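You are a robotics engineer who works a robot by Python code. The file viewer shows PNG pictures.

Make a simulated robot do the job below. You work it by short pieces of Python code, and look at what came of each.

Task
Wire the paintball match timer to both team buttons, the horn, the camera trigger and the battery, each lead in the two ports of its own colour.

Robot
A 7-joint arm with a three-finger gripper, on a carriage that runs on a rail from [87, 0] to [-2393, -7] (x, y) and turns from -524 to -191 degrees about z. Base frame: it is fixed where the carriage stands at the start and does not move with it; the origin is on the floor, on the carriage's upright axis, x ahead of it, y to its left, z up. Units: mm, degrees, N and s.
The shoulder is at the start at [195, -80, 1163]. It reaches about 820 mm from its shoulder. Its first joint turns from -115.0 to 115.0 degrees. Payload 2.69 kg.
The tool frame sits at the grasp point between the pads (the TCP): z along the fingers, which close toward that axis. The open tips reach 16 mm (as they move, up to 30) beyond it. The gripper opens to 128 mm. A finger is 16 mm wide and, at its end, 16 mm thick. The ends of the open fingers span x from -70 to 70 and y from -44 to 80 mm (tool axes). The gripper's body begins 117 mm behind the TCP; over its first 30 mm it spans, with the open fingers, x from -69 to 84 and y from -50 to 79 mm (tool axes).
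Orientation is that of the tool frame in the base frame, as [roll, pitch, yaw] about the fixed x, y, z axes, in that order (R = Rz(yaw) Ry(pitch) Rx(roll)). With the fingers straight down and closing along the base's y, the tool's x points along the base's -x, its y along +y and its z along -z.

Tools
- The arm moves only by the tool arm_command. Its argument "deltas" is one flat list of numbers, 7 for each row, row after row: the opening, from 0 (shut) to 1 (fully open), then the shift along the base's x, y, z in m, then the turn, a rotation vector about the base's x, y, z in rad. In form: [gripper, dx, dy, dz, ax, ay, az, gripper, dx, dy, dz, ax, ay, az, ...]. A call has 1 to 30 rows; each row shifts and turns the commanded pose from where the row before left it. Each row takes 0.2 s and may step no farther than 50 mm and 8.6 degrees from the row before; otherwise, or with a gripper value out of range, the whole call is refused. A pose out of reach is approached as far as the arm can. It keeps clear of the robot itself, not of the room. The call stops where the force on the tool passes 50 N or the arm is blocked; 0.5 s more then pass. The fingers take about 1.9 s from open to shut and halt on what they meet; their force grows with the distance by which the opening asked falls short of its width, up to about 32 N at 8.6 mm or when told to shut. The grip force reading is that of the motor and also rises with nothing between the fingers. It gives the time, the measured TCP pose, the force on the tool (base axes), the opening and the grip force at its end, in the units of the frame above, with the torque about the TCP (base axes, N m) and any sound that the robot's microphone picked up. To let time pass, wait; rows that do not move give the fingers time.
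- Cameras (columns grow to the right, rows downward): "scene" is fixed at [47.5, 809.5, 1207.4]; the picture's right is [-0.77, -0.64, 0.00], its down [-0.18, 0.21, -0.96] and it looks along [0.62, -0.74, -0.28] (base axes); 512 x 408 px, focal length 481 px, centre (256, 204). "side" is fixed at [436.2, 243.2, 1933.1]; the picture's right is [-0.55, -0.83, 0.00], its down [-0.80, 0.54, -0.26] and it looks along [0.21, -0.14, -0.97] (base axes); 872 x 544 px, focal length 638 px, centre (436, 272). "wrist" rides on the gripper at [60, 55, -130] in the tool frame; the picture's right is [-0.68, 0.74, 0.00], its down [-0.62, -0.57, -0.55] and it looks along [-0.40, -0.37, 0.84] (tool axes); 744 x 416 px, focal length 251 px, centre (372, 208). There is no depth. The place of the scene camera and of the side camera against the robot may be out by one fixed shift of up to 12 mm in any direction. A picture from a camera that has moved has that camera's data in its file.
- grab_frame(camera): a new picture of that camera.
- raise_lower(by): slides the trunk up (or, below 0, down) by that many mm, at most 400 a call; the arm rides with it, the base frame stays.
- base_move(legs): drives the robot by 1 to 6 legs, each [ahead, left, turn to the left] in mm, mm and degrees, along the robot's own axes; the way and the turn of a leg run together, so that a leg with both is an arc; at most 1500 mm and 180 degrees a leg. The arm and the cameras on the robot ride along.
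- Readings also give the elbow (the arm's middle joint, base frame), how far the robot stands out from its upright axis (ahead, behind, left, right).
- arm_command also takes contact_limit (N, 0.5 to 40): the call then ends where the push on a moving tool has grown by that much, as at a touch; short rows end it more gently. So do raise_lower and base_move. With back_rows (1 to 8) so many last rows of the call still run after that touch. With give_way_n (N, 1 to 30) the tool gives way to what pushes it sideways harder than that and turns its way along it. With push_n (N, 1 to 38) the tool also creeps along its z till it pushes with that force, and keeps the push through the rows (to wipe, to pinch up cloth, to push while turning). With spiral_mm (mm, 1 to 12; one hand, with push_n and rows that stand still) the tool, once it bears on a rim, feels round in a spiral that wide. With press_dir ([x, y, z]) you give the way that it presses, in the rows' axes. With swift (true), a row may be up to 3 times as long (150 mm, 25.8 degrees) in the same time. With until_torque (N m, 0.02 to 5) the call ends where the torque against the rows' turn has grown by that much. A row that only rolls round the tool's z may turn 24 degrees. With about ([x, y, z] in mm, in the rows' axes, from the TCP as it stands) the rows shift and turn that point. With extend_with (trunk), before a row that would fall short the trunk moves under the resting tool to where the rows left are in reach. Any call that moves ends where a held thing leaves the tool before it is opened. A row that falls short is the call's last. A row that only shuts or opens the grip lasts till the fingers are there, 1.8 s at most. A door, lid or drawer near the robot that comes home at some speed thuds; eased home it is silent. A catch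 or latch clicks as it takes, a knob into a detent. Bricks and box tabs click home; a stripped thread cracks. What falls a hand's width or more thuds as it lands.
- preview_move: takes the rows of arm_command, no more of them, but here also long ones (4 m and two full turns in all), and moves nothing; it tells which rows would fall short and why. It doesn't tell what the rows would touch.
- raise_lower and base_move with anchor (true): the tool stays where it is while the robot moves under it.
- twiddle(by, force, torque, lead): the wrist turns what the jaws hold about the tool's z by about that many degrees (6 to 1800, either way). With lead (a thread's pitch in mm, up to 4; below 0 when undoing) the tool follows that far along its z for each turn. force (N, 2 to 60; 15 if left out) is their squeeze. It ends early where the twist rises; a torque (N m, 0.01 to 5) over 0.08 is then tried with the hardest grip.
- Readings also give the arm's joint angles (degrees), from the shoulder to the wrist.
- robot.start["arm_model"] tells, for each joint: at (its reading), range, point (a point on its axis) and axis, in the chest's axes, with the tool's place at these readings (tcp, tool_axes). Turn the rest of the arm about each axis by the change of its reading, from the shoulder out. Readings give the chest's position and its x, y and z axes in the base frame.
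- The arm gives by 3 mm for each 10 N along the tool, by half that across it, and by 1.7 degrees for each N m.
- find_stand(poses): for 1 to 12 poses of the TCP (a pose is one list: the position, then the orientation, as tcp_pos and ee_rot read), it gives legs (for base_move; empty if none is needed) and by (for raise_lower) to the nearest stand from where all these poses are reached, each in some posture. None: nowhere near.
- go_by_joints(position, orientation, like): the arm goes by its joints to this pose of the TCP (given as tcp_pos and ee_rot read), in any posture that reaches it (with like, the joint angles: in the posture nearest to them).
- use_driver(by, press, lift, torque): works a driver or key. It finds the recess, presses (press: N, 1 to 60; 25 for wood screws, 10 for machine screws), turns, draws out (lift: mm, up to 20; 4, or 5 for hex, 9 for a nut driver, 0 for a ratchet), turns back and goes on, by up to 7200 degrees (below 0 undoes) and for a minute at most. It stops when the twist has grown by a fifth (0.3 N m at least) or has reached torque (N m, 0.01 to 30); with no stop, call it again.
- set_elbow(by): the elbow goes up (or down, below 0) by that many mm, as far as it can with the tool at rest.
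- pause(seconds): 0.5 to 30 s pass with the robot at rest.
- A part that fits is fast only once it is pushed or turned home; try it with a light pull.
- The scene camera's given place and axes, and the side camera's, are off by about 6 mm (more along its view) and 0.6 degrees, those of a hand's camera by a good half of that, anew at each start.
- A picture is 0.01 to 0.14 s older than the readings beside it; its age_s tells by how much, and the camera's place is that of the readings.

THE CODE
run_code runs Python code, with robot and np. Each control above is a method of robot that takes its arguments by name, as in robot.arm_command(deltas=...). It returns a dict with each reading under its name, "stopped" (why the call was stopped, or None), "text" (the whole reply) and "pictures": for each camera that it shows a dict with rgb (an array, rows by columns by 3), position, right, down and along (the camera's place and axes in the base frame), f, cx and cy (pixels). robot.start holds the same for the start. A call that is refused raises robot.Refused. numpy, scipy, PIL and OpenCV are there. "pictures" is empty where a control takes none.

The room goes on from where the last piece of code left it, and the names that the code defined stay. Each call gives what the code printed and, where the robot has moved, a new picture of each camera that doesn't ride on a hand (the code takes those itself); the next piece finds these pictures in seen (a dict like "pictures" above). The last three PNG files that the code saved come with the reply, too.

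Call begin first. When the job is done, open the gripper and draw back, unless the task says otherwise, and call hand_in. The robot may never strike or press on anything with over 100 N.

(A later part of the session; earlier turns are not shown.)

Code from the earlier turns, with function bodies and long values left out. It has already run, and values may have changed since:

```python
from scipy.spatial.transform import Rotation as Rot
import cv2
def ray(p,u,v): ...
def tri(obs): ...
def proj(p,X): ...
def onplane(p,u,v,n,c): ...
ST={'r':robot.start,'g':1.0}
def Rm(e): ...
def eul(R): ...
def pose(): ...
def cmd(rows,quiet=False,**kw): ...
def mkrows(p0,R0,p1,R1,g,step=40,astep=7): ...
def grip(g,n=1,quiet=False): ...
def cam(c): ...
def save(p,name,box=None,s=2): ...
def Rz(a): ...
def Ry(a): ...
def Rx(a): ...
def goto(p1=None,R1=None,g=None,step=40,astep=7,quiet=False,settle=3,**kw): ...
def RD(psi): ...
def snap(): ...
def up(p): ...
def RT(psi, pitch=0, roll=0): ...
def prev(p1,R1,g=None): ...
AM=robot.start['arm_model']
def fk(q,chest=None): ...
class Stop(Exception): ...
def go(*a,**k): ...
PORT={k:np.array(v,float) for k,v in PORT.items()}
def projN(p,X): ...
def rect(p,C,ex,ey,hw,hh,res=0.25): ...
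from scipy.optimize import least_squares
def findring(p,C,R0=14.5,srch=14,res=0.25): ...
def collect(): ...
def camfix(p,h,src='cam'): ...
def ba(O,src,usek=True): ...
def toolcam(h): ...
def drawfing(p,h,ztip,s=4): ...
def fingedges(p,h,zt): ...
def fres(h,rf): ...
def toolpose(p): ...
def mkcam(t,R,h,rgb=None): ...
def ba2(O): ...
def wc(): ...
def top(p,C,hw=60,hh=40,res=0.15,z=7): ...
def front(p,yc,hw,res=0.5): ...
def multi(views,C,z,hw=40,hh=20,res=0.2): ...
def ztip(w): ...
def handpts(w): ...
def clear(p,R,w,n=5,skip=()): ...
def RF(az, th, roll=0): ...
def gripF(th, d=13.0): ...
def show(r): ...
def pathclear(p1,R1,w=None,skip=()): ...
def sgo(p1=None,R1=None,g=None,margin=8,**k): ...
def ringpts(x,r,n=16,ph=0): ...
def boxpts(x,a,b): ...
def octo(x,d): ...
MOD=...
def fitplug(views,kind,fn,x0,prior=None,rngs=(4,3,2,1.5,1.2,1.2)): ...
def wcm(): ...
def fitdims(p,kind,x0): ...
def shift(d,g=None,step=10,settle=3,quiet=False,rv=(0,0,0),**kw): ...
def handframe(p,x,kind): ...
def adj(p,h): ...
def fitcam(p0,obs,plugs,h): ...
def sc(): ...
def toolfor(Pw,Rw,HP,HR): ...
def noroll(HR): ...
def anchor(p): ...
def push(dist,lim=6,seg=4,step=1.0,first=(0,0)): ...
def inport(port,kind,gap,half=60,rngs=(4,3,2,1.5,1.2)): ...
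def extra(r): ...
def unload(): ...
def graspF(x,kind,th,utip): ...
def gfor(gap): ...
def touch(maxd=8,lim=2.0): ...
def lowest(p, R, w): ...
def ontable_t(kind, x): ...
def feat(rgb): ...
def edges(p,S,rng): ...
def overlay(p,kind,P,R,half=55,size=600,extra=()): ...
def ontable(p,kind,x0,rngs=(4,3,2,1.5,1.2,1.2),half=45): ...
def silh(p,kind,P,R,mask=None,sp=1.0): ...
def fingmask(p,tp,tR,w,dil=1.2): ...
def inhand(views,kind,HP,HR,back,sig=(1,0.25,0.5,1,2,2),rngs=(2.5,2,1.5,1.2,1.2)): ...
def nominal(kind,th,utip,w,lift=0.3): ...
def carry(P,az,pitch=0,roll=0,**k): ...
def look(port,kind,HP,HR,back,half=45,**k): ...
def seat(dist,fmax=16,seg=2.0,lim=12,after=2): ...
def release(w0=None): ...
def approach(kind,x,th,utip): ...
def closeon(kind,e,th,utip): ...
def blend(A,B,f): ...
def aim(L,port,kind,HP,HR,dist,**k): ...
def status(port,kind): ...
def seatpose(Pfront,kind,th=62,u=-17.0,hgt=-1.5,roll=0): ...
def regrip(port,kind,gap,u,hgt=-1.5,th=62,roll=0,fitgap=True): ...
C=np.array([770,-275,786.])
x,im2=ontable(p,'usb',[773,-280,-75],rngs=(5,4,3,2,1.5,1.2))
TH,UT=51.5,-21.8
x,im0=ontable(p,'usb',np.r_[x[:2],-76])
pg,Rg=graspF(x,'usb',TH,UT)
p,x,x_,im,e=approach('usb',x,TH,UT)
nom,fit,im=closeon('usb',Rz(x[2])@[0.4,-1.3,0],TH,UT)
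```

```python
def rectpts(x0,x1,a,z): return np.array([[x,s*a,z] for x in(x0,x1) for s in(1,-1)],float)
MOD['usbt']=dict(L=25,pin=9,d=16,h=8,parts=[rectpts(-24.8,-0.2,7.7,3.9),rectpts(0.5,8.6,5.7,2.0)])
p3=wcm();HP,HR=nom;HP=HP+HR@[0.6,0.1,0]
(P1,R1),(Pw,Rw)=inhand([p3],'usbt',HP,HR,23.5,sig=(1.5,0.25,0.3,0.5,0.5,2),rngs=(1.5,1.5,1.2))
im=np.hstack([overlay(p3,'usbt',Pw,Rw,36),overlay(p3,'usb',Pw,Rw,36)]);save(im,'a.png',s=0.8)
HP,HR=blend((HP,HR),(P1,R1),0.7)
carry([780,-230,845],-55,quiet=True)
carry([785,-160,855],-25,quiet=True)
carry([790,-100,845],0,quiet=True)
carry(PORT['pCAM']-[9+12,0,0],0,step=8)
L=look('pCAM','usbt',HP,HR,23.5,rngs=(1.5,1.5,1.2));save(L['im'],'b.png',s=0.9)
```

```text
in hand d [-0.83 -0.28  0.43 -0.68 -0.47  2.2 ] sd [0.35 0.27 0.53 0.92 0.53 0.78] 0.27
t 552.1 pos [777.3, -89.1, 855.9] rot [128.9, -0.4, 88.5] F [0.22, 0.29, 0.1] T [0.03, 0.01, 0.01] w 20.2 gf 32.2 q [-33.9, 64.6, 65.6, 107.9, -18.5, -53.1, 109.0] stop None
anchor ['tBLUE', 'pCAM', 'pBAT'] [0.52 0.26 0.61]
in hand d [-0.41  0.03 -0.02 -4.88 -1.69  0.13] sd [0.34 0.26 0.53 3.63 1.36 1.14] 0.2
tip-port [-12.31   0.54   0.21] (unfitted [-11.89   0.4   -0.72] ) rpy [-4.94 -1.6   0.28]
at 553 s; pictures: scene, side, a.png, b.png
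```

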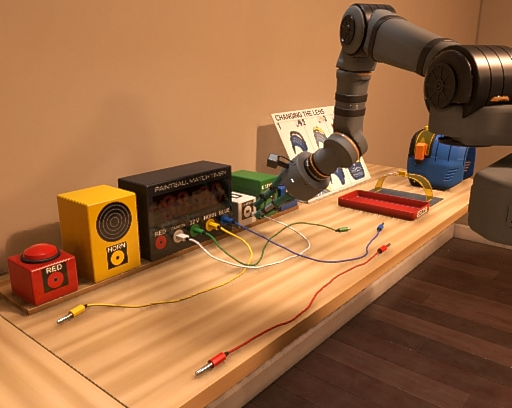

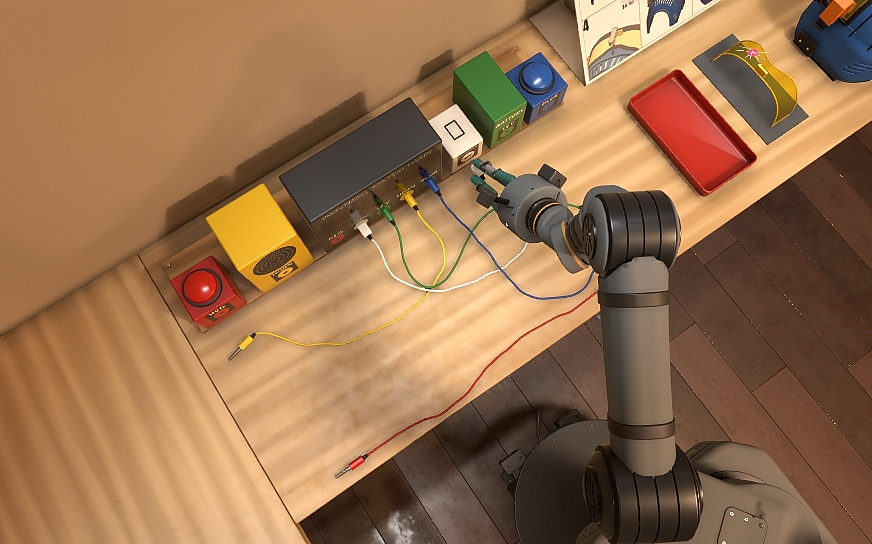

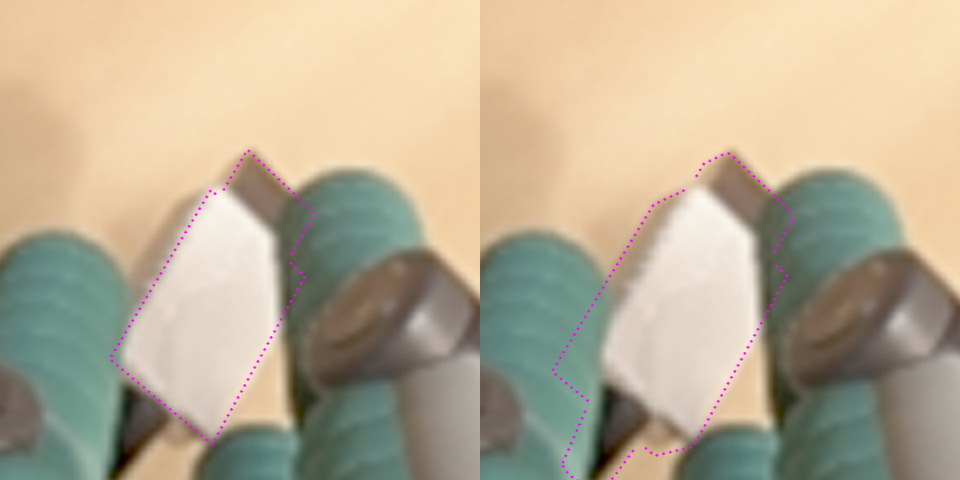

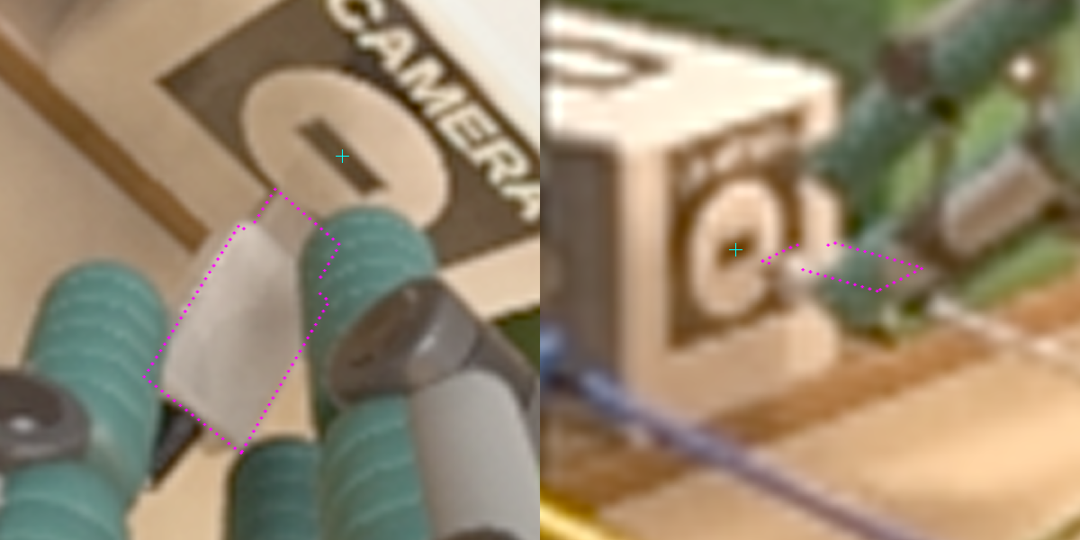

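```python
aim(L,'pCAM','usb',HP,HR,3.5)
L=look('pCAM','usbt',HP,HR,23.5,rngs=(1.5,1.2),sig=(1,0.25,0.3,0.3,1,1));e=(L['err']+2*L['err0'])/3
r=push(8,lim=5,seg=2,first=(-e[1],-e[2]))
save(np.hstack([L['im'][:,:600],status('pCAM','usb')]),'a.png',s=0.8)
```

```text
move [ 8.35 -0.36  0.66] [ 0.06 -0.08 -0.08]
anchor [] [0. 0. 0.]
in hand d [-0.22 -0.    0.13 -0.21 -3.91  3.67] sd [0.26 0.26 0.37 0.43 0.74 0.86] 0.24
tip-port [-4.55  4.39  1.72] (unfitted [-4.19  2.31 -0.62] ) rpy [-0.42 -3.84  3.78]
2 [788.5, -89.7, 857.0] [-0.29, -0.03, -0.17] [-0.01, -0.05, 0.02] 19.8 []
4 [789.0, -89.6, 857.2] [-2.64, 0.04, 0.44] [0.05, 0.01, 0.06] 19.8 []
6 [789.8, -90.0, 857.0] [-4.78, 1.36, 0.5] [0.04, 0.1, 0.05] 20.3 []
8 [789.8, -89.6, 856.4] [-6.87, 1.27, 0.99] [0.03, 0.14, 0.06] 20.3 []
anchor ['pBAT'] [0.92 0.1  0.55]
front-port [-7.38  0.37  0.3 ] [(np.float64(6.8), 'fA', 'camb')]
at 565 s; pictures: scene, side, a.png
```

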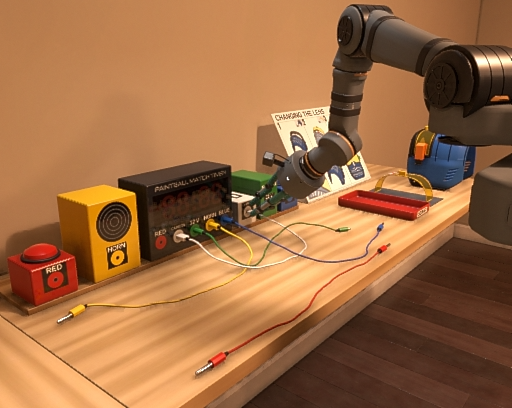

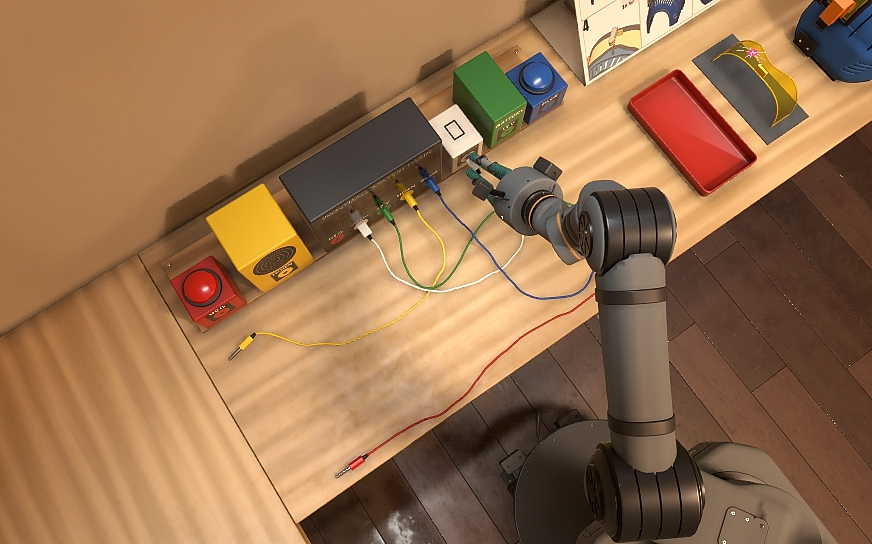

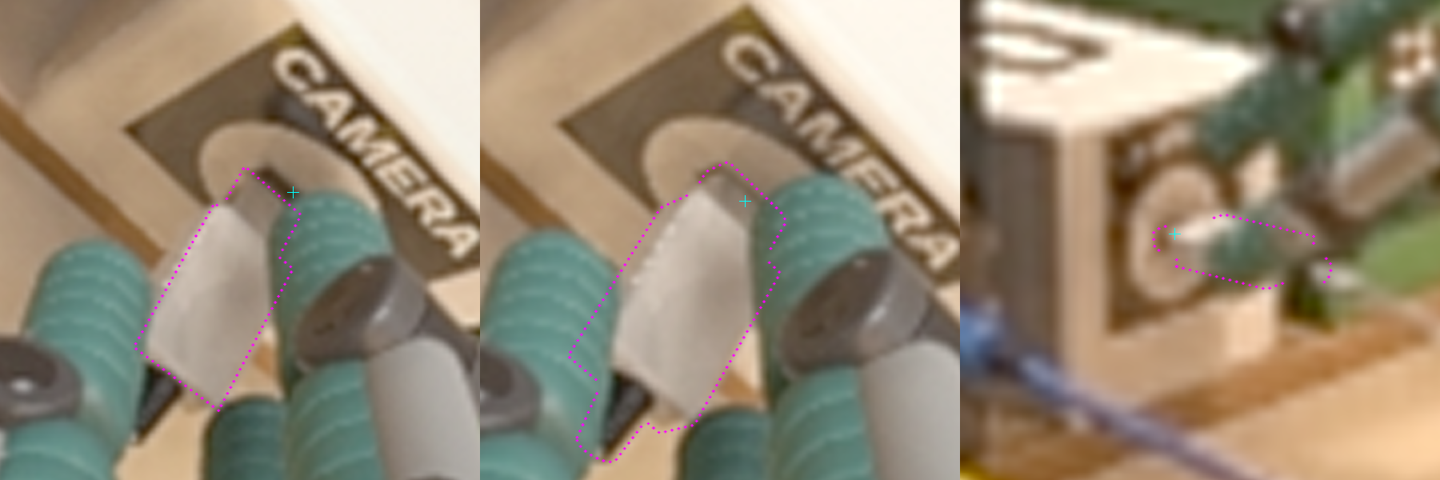

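```python
shift([0,0.6,0.2],quiet=True)
r=seat(14,fmax=14,seg=1.5,after=3)
save(status('pCAM','usb'),'a.png',s=0.8)
```

```text
1.5 [790.3, -89.5, 856.4] [-8.14, 0.85, 1.18] [0.01, 0.2, 0.03] 20.3 []
3.0 [791.0, -88.7, 856.8] [-9.63, 1.43, 1.26] [0.04, 0.2, 0.08] 20.3 []
4.5 [792.6, -90.1, 855.8] [-12.2, 1.58, 1.54] [0.07, 0.24, 0.1] 20.3 []
6.0 [794.6, -89.7, 856.9] [-8.94, 1.55, 1.16] [0.03, 0.17, 0.03] 20.3 ['heard: snap']
7.5 [796.7, -88.9, 856.9] [-9.65, 1.15, 1.17] [0.0, 0.21, 0.07] 20.3 []
9.0 [797.2, -89.1, 856.7] [-11.35, 1.38, 3.35] [0.01, 0.15, 0.11] 20.3 []
10.5 [797.2, -89.1, 858.0] [-14.3, 1.95, 3.03] [0.03, 0.26, 0.11] 20.3 []
anchor ['tBLUE', 'pBAT'] [ 0.17  0.15 -0.01]
front-port [-1.66  0.48  0.1 ] [(np.float64(0.9), 'fA', 'camb')]
at 579 s; pictures: scene, side, a.png
```

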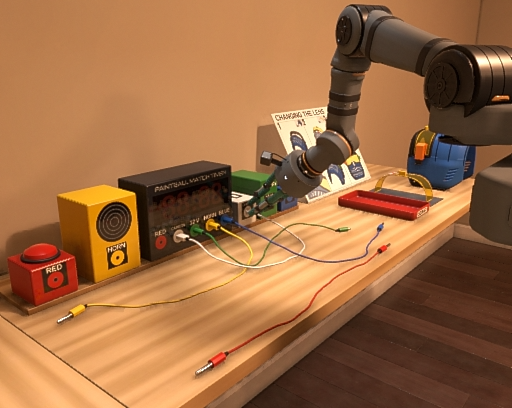

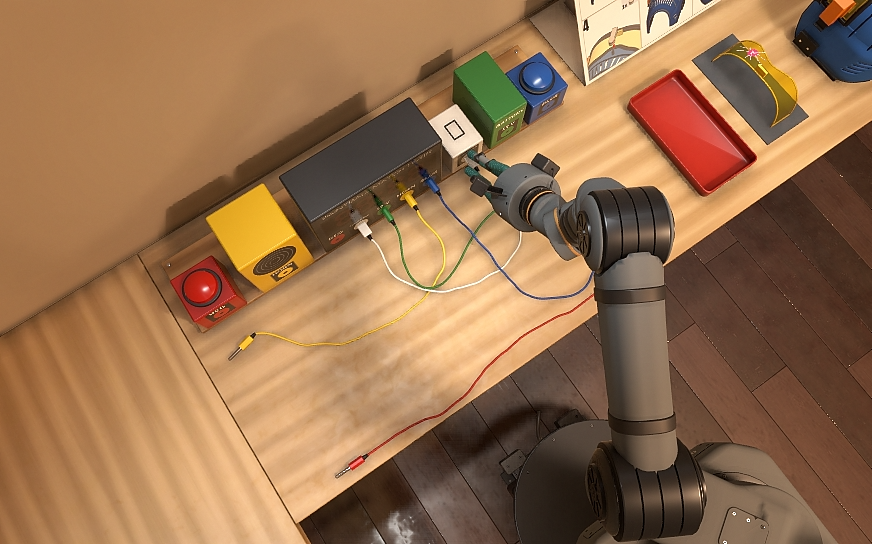

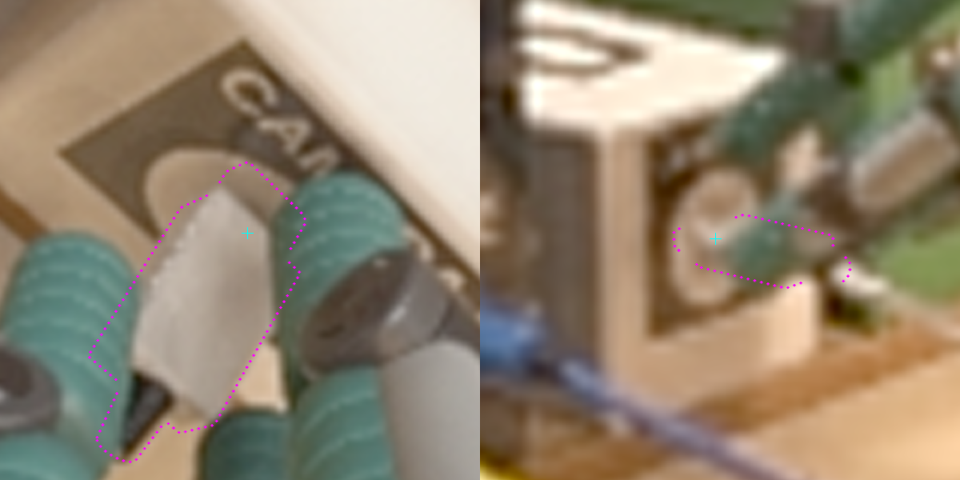

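```python
r=seat(1.4,fmax=18,seg=1.5)
release()
shift([-6,0,25],step=5,quiet=True)
sgo([772,-128,895],RF(0,28),step=10,astep=4,margin=5)
p,x,im=inport('pCAM','usb',0.5,half=36,rngs=(2,1.5,1.2))
save(im,'a.png',s=0.8)
sgo([720,-190,900],RF(-40,38),step=20,astep=4)
p=wcm();save(rect(p,[640,-260,787],[0,-1,0],[-1,0,0],130,130,0.35),'b.png',s=1)
```

```text
1.5 [797.5, -89.3, 857.7] [-16.61, 0.55, 2.91] [0.04, 0.37, 0.08] 20.3 []
unloaded [797.4, -89.5, 856.5] [-2.0, 1.09, -0.4]
t 591.1 pos [789.5, -89.4, 857.5] rot [128.9, -0.5, 88.4] F [-0.28, 0.33, 0.2] T [0.0, 0.03, 0.01] w 28.2 gf 0.1 q [-32.8, 62.2, 65.4, 106.1, -18.7, -51.0, 109.8] stop None
t 595.0 pos [769.9, -128.1, 894.4] rot [151.8, -0.4, 90.1] F [0.02, 0.28, -0.1] T [-0.03, -0.01, 0.03] w 28.2 gf 0.1 q [6.7, 11.4, 47.1, 108.9, -69.2, -10.7, 148.4] stop None
anchor ['pCAM', 'pBAT'] [-0.29  0.46 -0.23]
gap,pitch,yaw,roll [ 0.31 -0.42  1.45  5.24] sd [0.14 1.32 0.25 2.09] 0.24
t 598.1 pos [720.9, -190.4, 899.3] rot [142.2, 0.0, 50.0] F [0.07, -0.27, -0.17] T [0.0, -0.02, 0.01] w 28.2 gf 0.2 q [-76.6, 105.9, 66.8, 65.4, -35.7, 14.3, 126.4] stop None
at 598 s; pictures: scene, side, a.png, b.png
```

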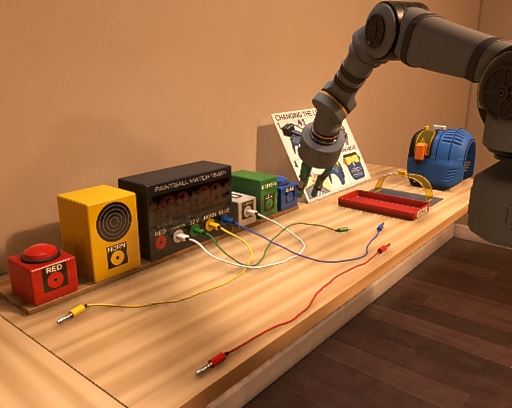

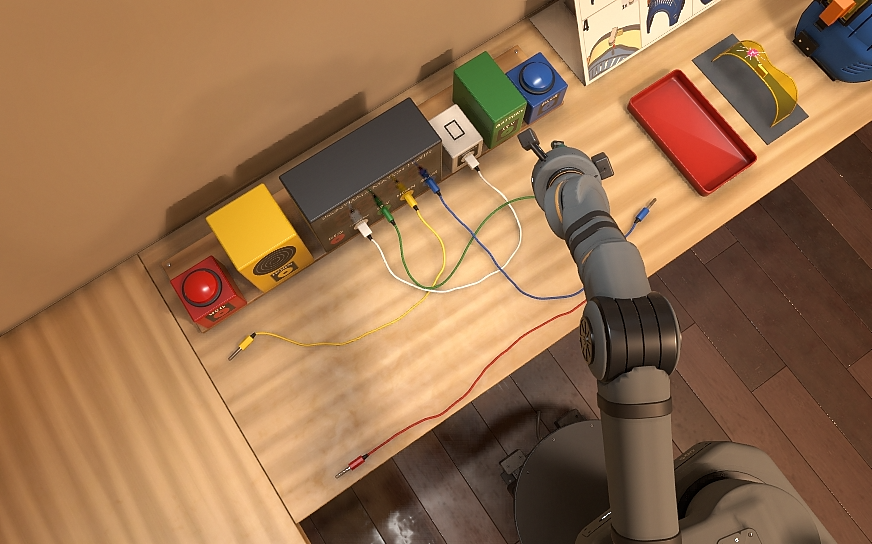

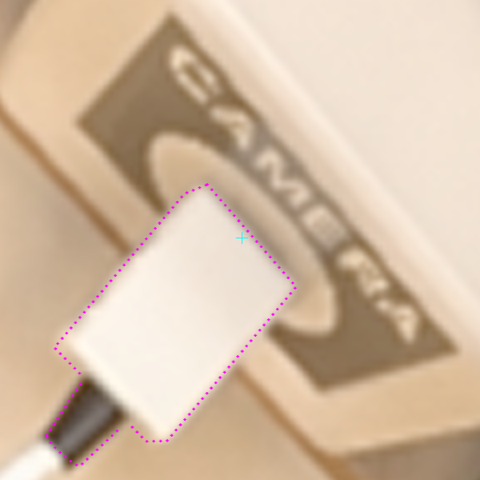

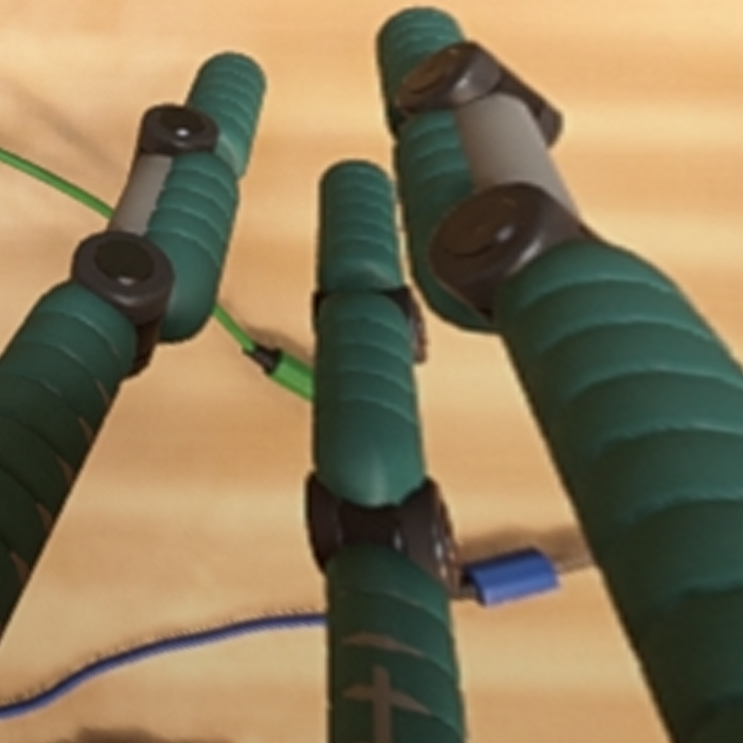

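```python
TH,UT=43.5,-20.8
x=np.array([629.6,-246.5,-122.]);pg,Rg=graspF(x,'dc',TH,UT);print(pg,clear(pg,Rg,22,4,skip=('table',)))
print(prev(pg+[20,25,45],Rg))
QL=np.array(AM['range'])
def ik(p,R,q0,chest=None,wq=1e-3):
    def f(q):
        P,Rr,_=fk(q,chest);return np.r_[P-p,np.degrees(Rot.from_matrix(Rr@R.T).as_rotvec())*3,(q-q0)*wq*10]
    s=least_squares(f,np.clip(q0,QL[:,0]+1,QL[:,1]-1),bounds=(QL[:,0],QL[:,1]));return s.x,np.abs(s.fun[:6]).max()
for q0 in([-30,40,70,80,105,-55,67],[-50,60,80,30,-60,85,160]):
    print(ik(pg,Rg,np.array(q0,float)))
```

```text
[ 647.69 -217.55  811.26] [(np.float64(64.9), 'body', 'timer'), (np.float64(82.0), 'body', 'bat'), (np.float64(92.6), 'cam', 'bat'), (np.float64(94.2), 'body', 'camb')]
every row is in reach
(array([-15.52,  27.32,  83.47,  55.56, 157.84, -79.11,  70.47]), np.float64(0.006673534657243502))
(array([-33.34,  49.63, 105.39,   4.24, -74.28, 104.05, 172.  ]), np.float64(0.0037429102990574536))
at 598 s; pictures: scene, side
```

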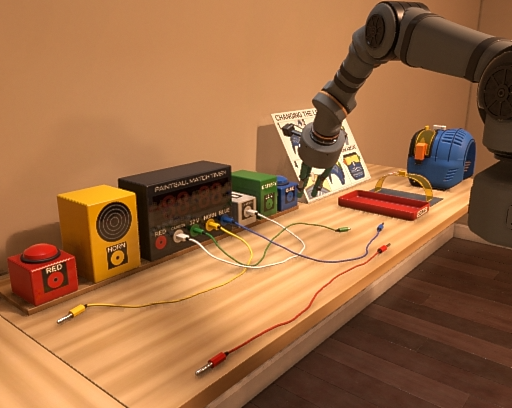

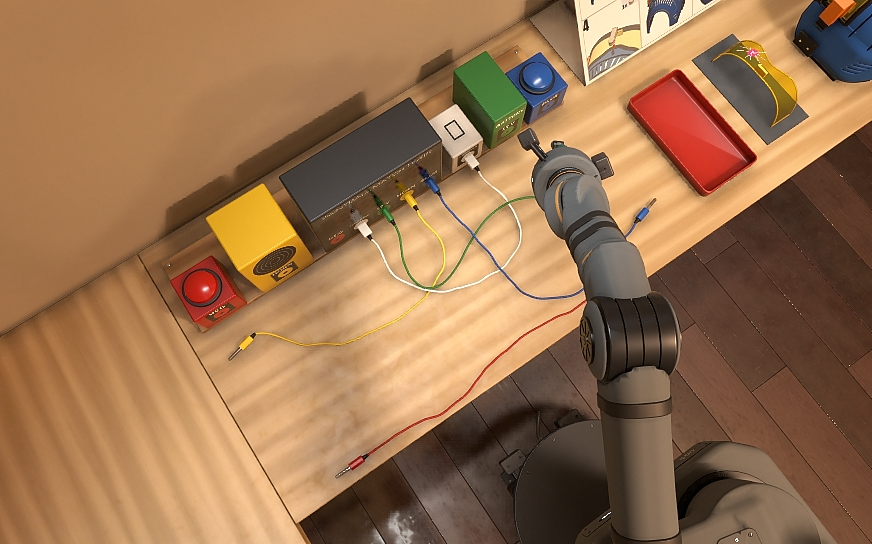

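```python
sgo([700,-190,900],RF(-85,42),step=20,astep=4,g=gfor(16))
sgo(pg+[20,25,45],Rg,step=20,astep=4)
p=wcm();x,im0=ontable(p,'dc',x);pg,Rg=graspF(x,'dc',TH,UT);print(prev(pg,Rg));save(im0,'a.png',s=0.8)
```

```text
t 601.2 pos [699.5, -191.7, 901.4] rot [137.9, -0.1, 4.9] F [-0.16, 0.12, 0.22] T [0.02, -0.01, -0.01] w 21.1 gf 0.1 q [-71.2, 88.3, 78.6, 34.0, -65.7, 69.1, 161.2] stop None
t 604.0 pos [668.1, -191.8, 854.4] rot [136.5, 0.2, -31.9] F [0.34, -0.05, 0.33] T [-0.02, 0.02, 0.03] w 21.1 gf 0.0 q [-35.2, 48.4, 91.0, 18.7, -74.7, 106.9, 172.6] stop None
on table [ 632.14 -246.05 -121.04] [0.18 0.23 0.37] 0.1
every row is in reach
at 604 s; pictures: scene, side, a.png
```

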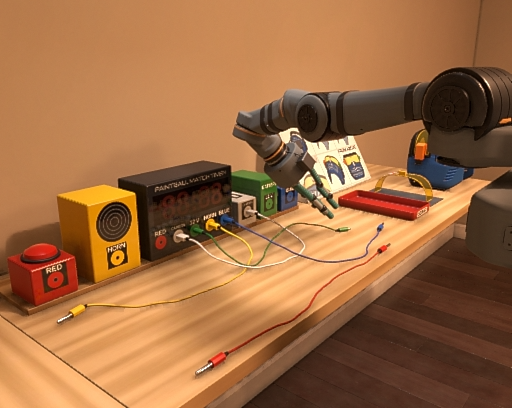

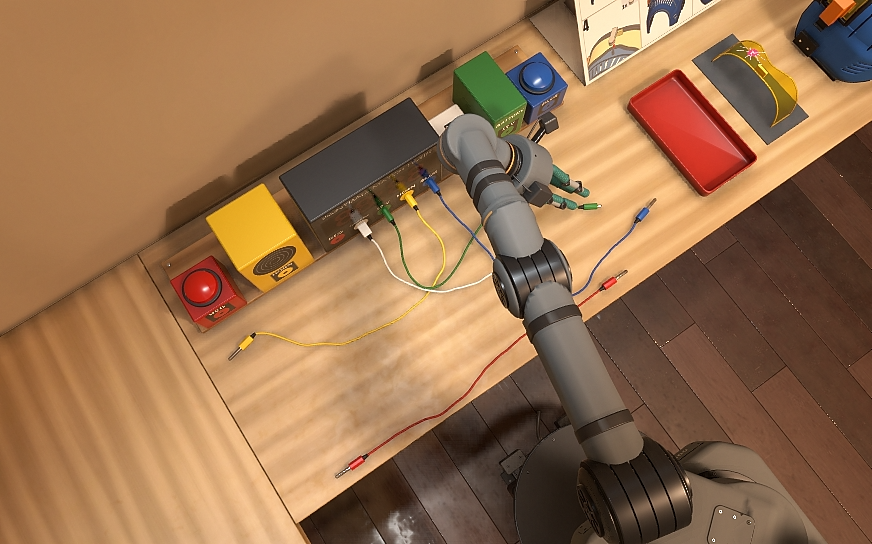

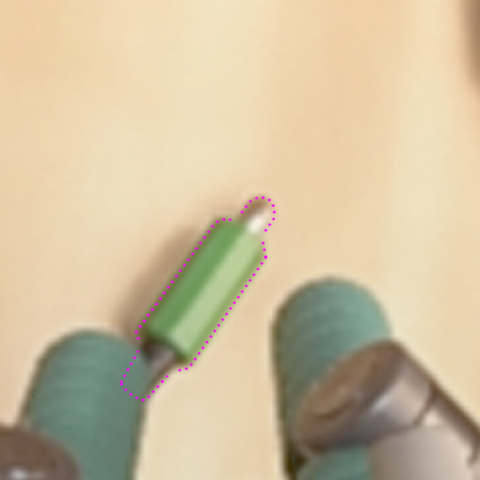

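```python
c0=np.array(ST['r']['chest position']);print(c0)
def ik4(p,R,q0,q4,chest):
    def f(q):
        P,Rr,_=fk(q,chest);return np.r_[P-p,np.degrees(Rot.from_matrix(Rr@R.T).as_rotvec())*3,q[3]-q4]
    s=least_squares(f,q0);return s.x,round(np.abs(s.fun[:6]).max(),2)
for dz in(0,-50,-100,-150):
    print(dz,ik4(pg,Rg,np.array(ST['r']['joint angles']),20,c0+[0,0,dz]))
```

```text
[  78.5   -0.9 1143. ]
0 (array([-38.  ,  54.83,  95.22,  20.  , -72.07,  97.19, 177.82]), np.float64(0.0))
-50 (array([-42.37,  59.93,  89.65,  20.  , -74.  , 102.12, 171.35]), np.float64(0.0))
-100 (array([-44.52,  62.38,  84.16,  20.  , -76.38, 107.45, 164.92]), np.float64(0.0))
-150 (array([-44.66,  62.54,  78.7 ,  20.  , -79.33, 113.19, 158.34]), np.float64(0.0))
at 604 s; pictures: none, as the robot has not moved
```

```python
r=robot.raise_lower(by=-90,anchor=True);ST['r']=r;show(r);print(r['chest position'])
grip(ST['g'],2,quiet=True)
sgo(pg+[5,8,30],Rg,step=10,astep=4)
p,x,x_,im,e=approach('dc',x,TH,UT);save(im,'a.png',s=0.8);show(ST['r'])
```

```text
t 606.1 pos [667.8, -190.3, 856.5] rot [136.5, 0.2, -31.9] F [0.7, -0.4, 1.1] T [-0.02, 0.01, -0.02] w 21.1 gf 0.1 q [-37.9, 51.7, 78.1, 24.5, -78.5, 114.0, 164.0] stop None
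[79.2, 0.0, 1050.3]
t 607.9 pos [655.1, -210.3, 840.3] rot [136.4, 0.0, -30.9] F [0.15, 0.07, -0.03] T [0.02, 0.01, 0.04] w 21.1 gf 0.0 q [-43.3, 60.1, 83.2, 17.9, -78.4, 111.5, 161.5] stop None
on table [ 630.43 -246.4  -120.98] [0.16 0.19 0.49] 0.08
on table [ 632.21 -246.9  -120.67] [0.14 0.16 0.45] 0.09
touch True [648.0, -217.3, 812.4] [0.03, -0.27, 0.24]
dz 0.32
err by earlier fit (plug axes) [-0.35  0.96 -2.07]
on table [ 631.01 -246.48 -121.19] [0.21 0.23 0.43] 0.18
err (plug axes) [-0.25  0.31 -2.07]
t 614.4 pos [648.0, -217.3, 812.4] rot [136.4, 0.1, -31.0] F [0.03, -0.27, 0.24] T [-0.01, -0.04, 0.03] w 21.1 gf 0.1 q [-45.1, 63.2, 87.0, 16.2, -77.0, 108.2, 163.7] stop None
at 614 s; pictures: scene, side, a.png
```

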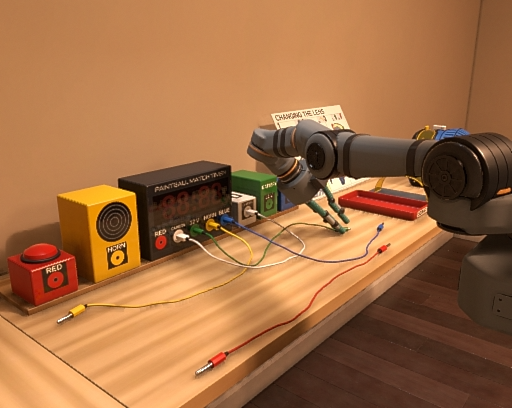

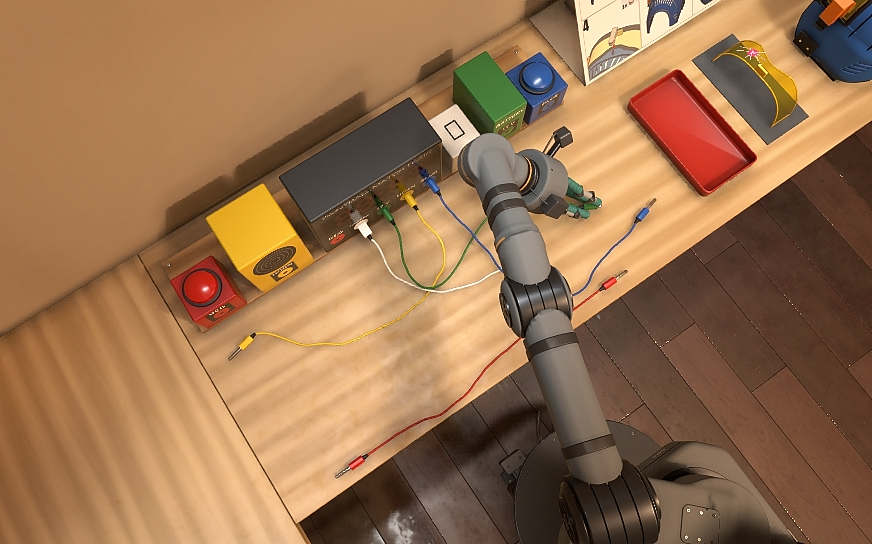

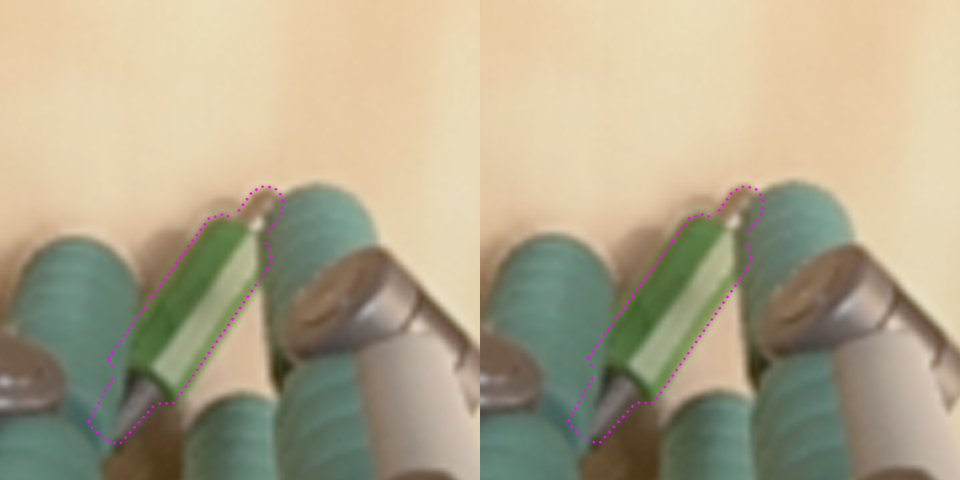

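```python
nom,fit,im=closeon('dc',e*[1,1,0],TH,UT);save(im,'a.png',s=0.8)
```

```text
touch True [648.4, -216.5, 812.2] [0.13, -0.07, 0.35]
t 624.4 pos [648.4, -216.4, 811.9] rot [136.4, 0.0, -30.9] F [0.02, -0.02, -0.1] T [0.02, 0.0, -0.03] w 13.5 gf 31.7 q [-45.4, 63.4, 87.2, 16.1, -77.0, 108.1, 163.9] stop None
in hand d [ 0.95  0.05 -0.   -0.02 -0.02  2.27] sd [0.29 0.18 0.34 0.62 0.6  0.52] 0.09
t 627.1 pos [647.9, -216.6, 829.9] rot [136.4, 0.0, -30.9] F [0.07, -0.2, -0.19] T [-0.01, 0.06, 0.01] w 13.5 gf 31.7 q [-45.5, 63.5, 84.6, 17.3, -77.7, 109.6, 162.2] stop None
at 628 s; pictures: scene, side, a.png
```

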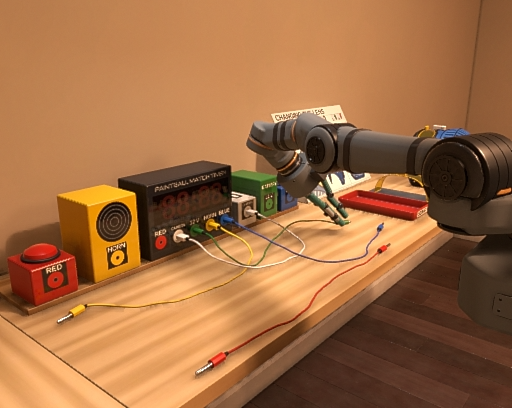

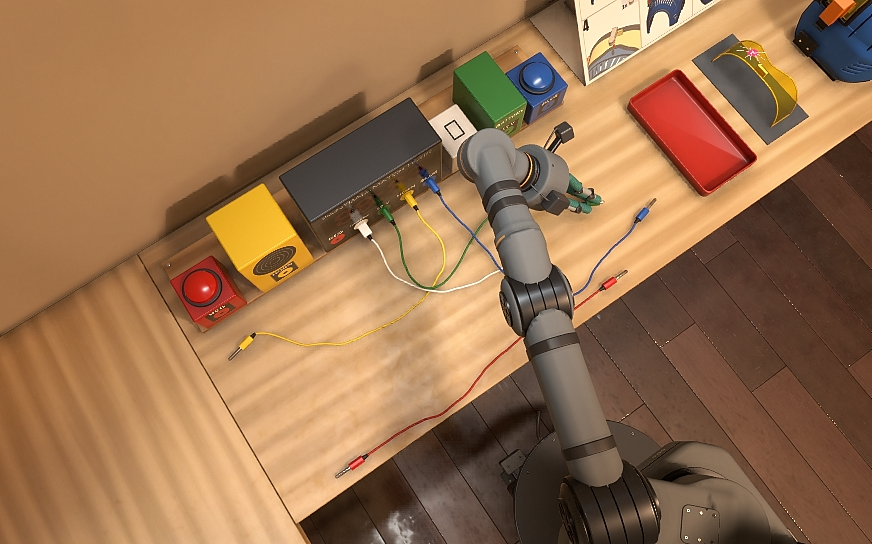

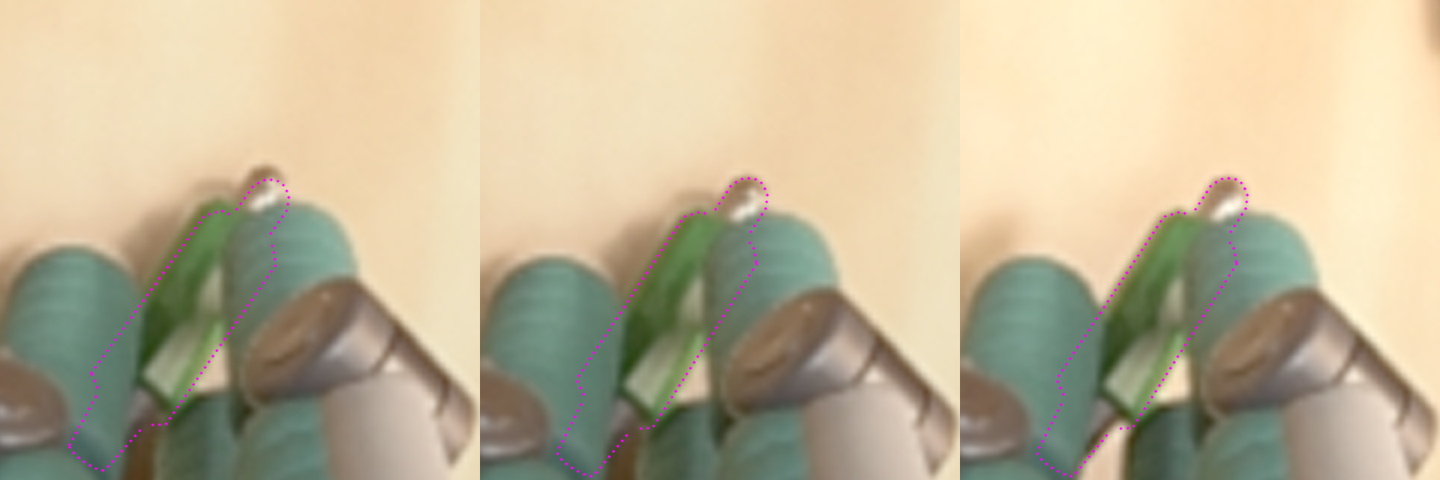

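```python
HP,HR=blend(nom,fit,0.9)
carry([690,-250,830],-85)
r=robot.raise_lower(by=100,anchor=True);ST['r']=r;grip(0,2,quiet=True)
carry([750,-230,845],-45)
carry([785,-190,845],-5)
carry(PORT['pBAT']-[9.4+12,0,0],0,step=8)
L=look('pBAT','dc',HP,HR,23.5,rngs=(1.5,1.5,1.2));save(L['im'],'b.png',s=0.9)
```

```text
t 632.3 pos [687.6, -214.5, 855.4] rot [136.7, -0.1, 2.5] F [0.09, -0.16, -0.11] T [0.0, 0.02, 0.0] w 13.5 gf 32.0 q [-73.5, 92.7, 84.8, 13.7, -66.5, 81.7, 146.5] stop None
t 640.4 pos [727.0, -202.4, 865.8] rot [136.7, 0.1, 42.9] F [0.32, 0.04, -0.58] T [0.02, -0.01, 0.01] w 13.1 gf 32.1 q [-93.4, 118.5, 91.9, 20.1, -40.0, 35.4, 124.5] stop None
t 643.8 pos [747.0, -188.8, 871.7] rot [136.3, -0.4, 83.1] F [0.35, 0.38, 0.16] T [-0.01, 0.0, -0.01] w 13.8 gf 32.0 q [-84.9, 123.6, 92.4, 17.3, 26.1, 43.6, 23.4] stop None
t 646.2 pos [780.6, -182.0, 854.9] rot [136.7, 0.3, 88.4] F [0.19, -0.16, -0.12] T [-0.02, 0.02, 0.0] w 13.1 gf 32.0 q [-71.5, 110.3, 94.7, 15.8, 28.0, 46.1, 16.2] stop None
anchor ['pBAT', 'pBLUE'] [0.51 1.17 0.11]
in hand d [ 0.27 -0.05 -0.1  -0.22  1.49 -1.55] sd [0.42 0.21 0.49 1.26 1.63 0.77] 0.15
tip-port [-10.77  -1.1   -0.97] (unfitted [-11.02  -0.15  -0.02] ) rpy [-0.54  1.65 -1.22]
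at 647 s; pictures: scene, side, b.png
```

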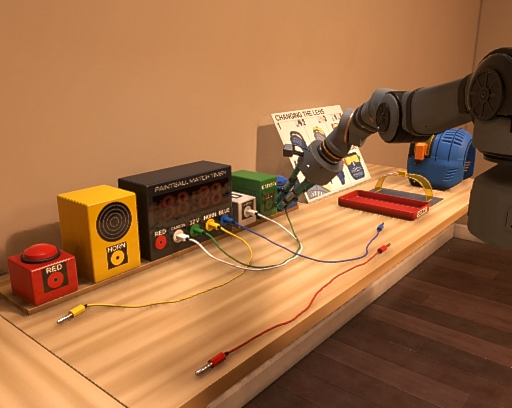

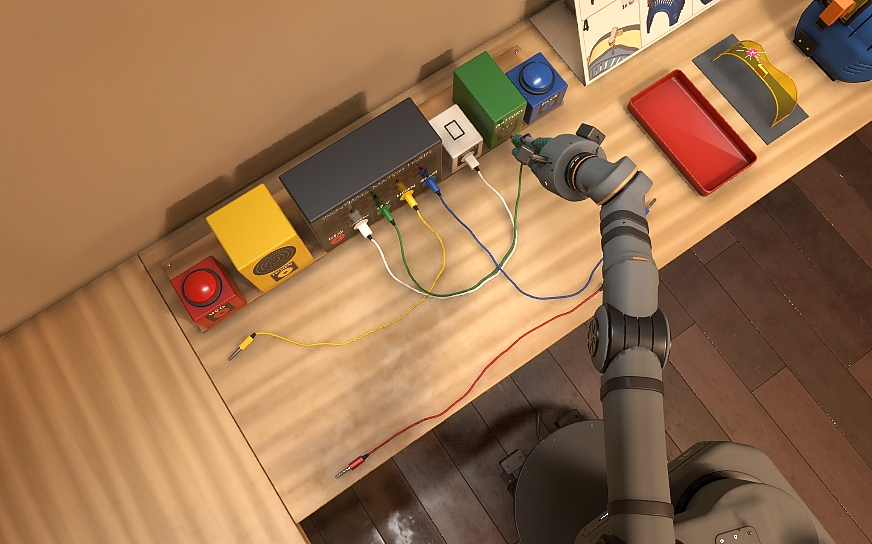

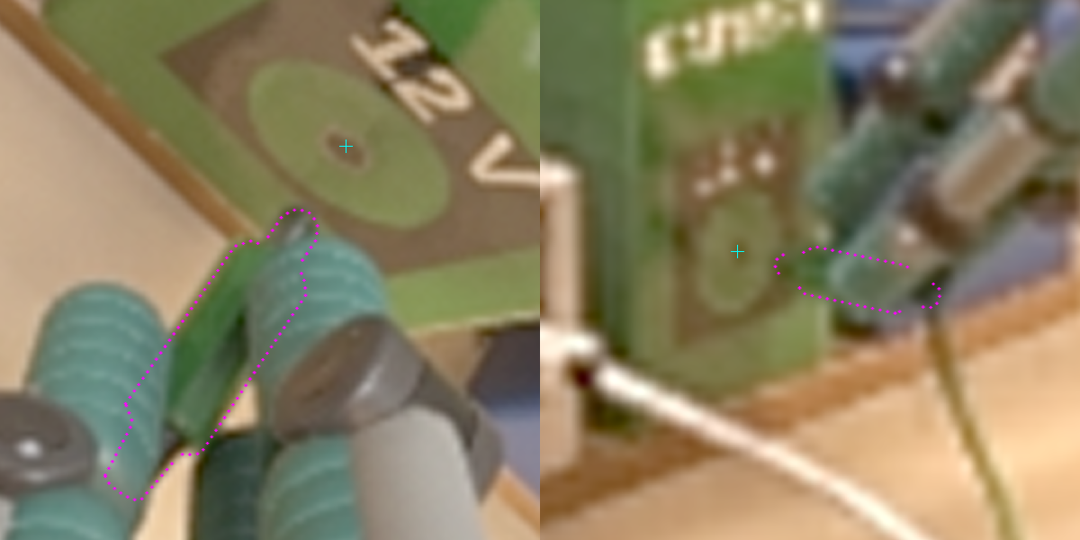

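```python
HP,HR=blend((HP,HR),(L['HP'],L['HR']),0.45)
aim(L,'pBAT','dc',HP,HR,3.5)
L=look('pBAT','dc',HP,HR,23.5,rngs=(1.5,1.2));e=(L['err']+L['err0'])/2
e=np.clip(e,-1.2,1.2)
r=push(8,lim=5,seg=2,first=(-e[1],-e[2]))
save(np.hstack([L['im'][:,:600],status('pBAT','dc')]),'a.png',s=0.8)
```

```text
move [ 7.04  0.14 -0.2 ] [ 0.4  -0.84  0.35]
anchor ['pBAT', 'pBLUE'] [ 0.47 -0.43  0.69]
in hand d [-0.01  0.12  0.01  0.01  0.5  -0.52] sd [0.46 0.2  0.48 1.24 1.6  0.63] 0.09
tip-port [-2.4  -1.33  0.61] (unfitted [-2.39 -1.15  0.89] ) rpy [-0.02  0.03 -0.94]
2 [790.1, -179.1, 855.4] [0.16, -0.09, 0.16] [0.02, -0.02, -0.05] 13.3 []
4 [791.2, -178.7, 854.7] [-1.35, 0.55, -0.38] [0.0, 0.05, 0.0] 13.3 []
6 [794.5, -179.0, 855.3] [-3.09, -0.42, 0.06] [0.0, 0.1, -0.04] 13.7 []
8 [793.5, -178.9, 854.5] [-5.15, -0.56, 0.16] [0.03, 0.14, -0.03] 13.7 []
anchor ['pBAT', 'pBLUE'] [0.5  0.13 0.46]
front-port [-6.8   0.7  -0.58] [(np.float64(6.6), 'fA', 'bat')]
at 659 s; pictures: scene, side, a.png
```

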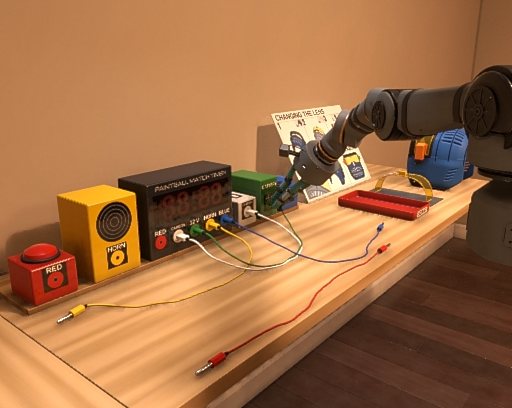

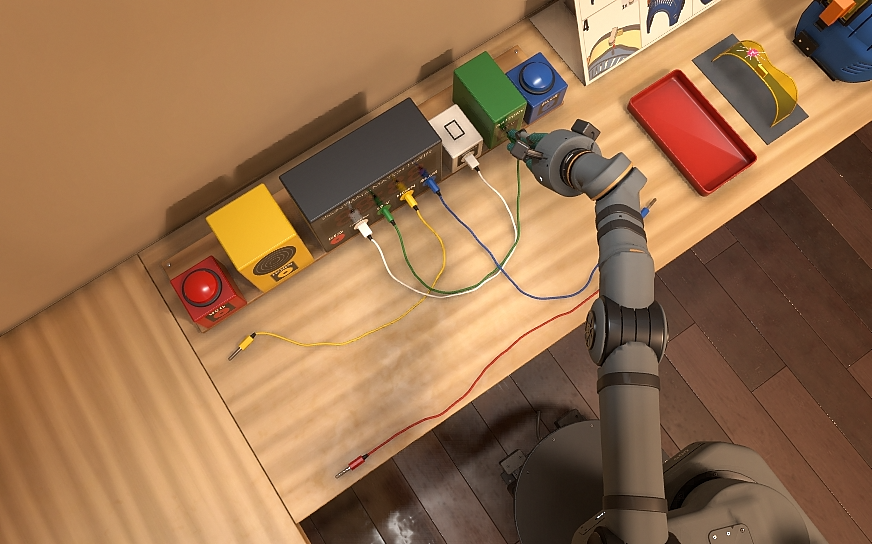

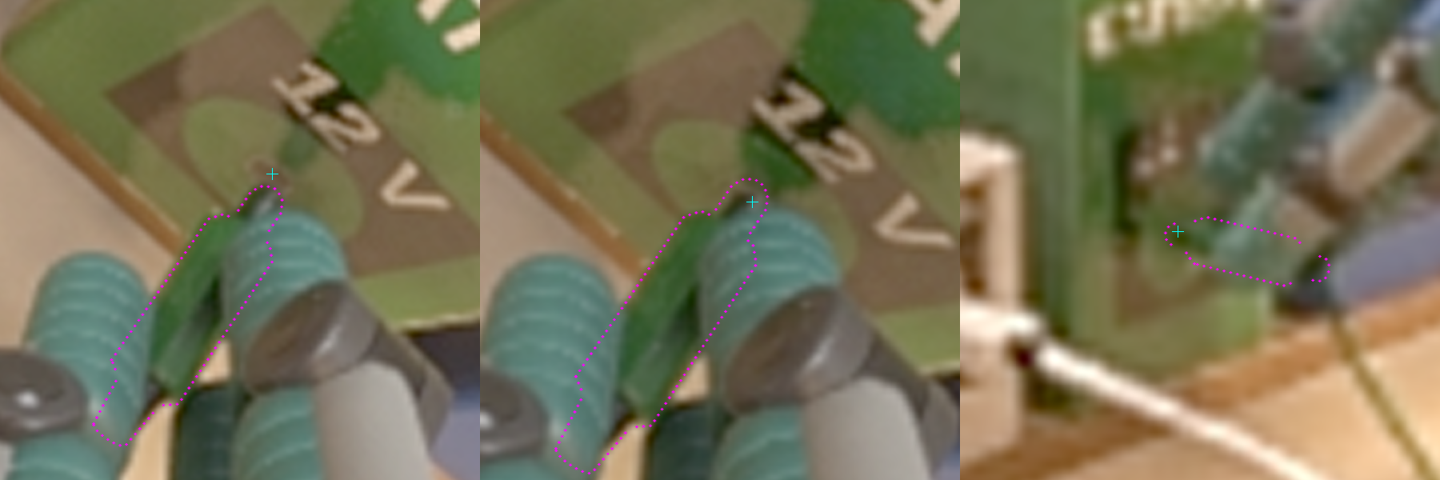

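```python
r=seat(16,fmax=15,seg=1.5,after=4)
save(status('pBAT','dc'),'a.png',s=0.7)
```

```text
1.5 [795.8, -179.8, 856.2] [-7.32, 1.6, 1.64] [0.07, 0.09, 0.08] 13.0 []
3.0 [795.6, -179.0, 855.8] [-8.67, 1.13, 2.33] [0.02, 0.09, 0.04] 13.0 []
4.5 [795.9, -179.1, 855.8] [-10.76, 1.64, 2.06] [0.04, 0.14, 0.07] 13.3 []
6.0 [796.0, -179.1, 855.7] [-11.05, 1.35, 2.09] [0.02, 0.14, 0.02] 13.3 []
7.5 [800.5, -179.7, 855.2] [-8.75, 0.24, 0.89] [0.02, 0.19, 0.02] 13.3 ['heard: snap']
9.0 [801.1, -179.1, 854.9] [-10.46, 0.69, 1.11] [0.0, 0.22, 0.03] 13.3 []
10.5 [801.3, -179.2, 855.1] [-15.33, 0.95, 1.26] [0.0, 0.33, 0.05] 13.3 []
anchor ['pBLUE'] [ 0.34 -0.34  0.5 ]
front-port [-0.39  0.37 -1.11] [(np.float64(0.0), 'fA', 'bat')]
at 672 s; pictures: scene, side, a.png
```

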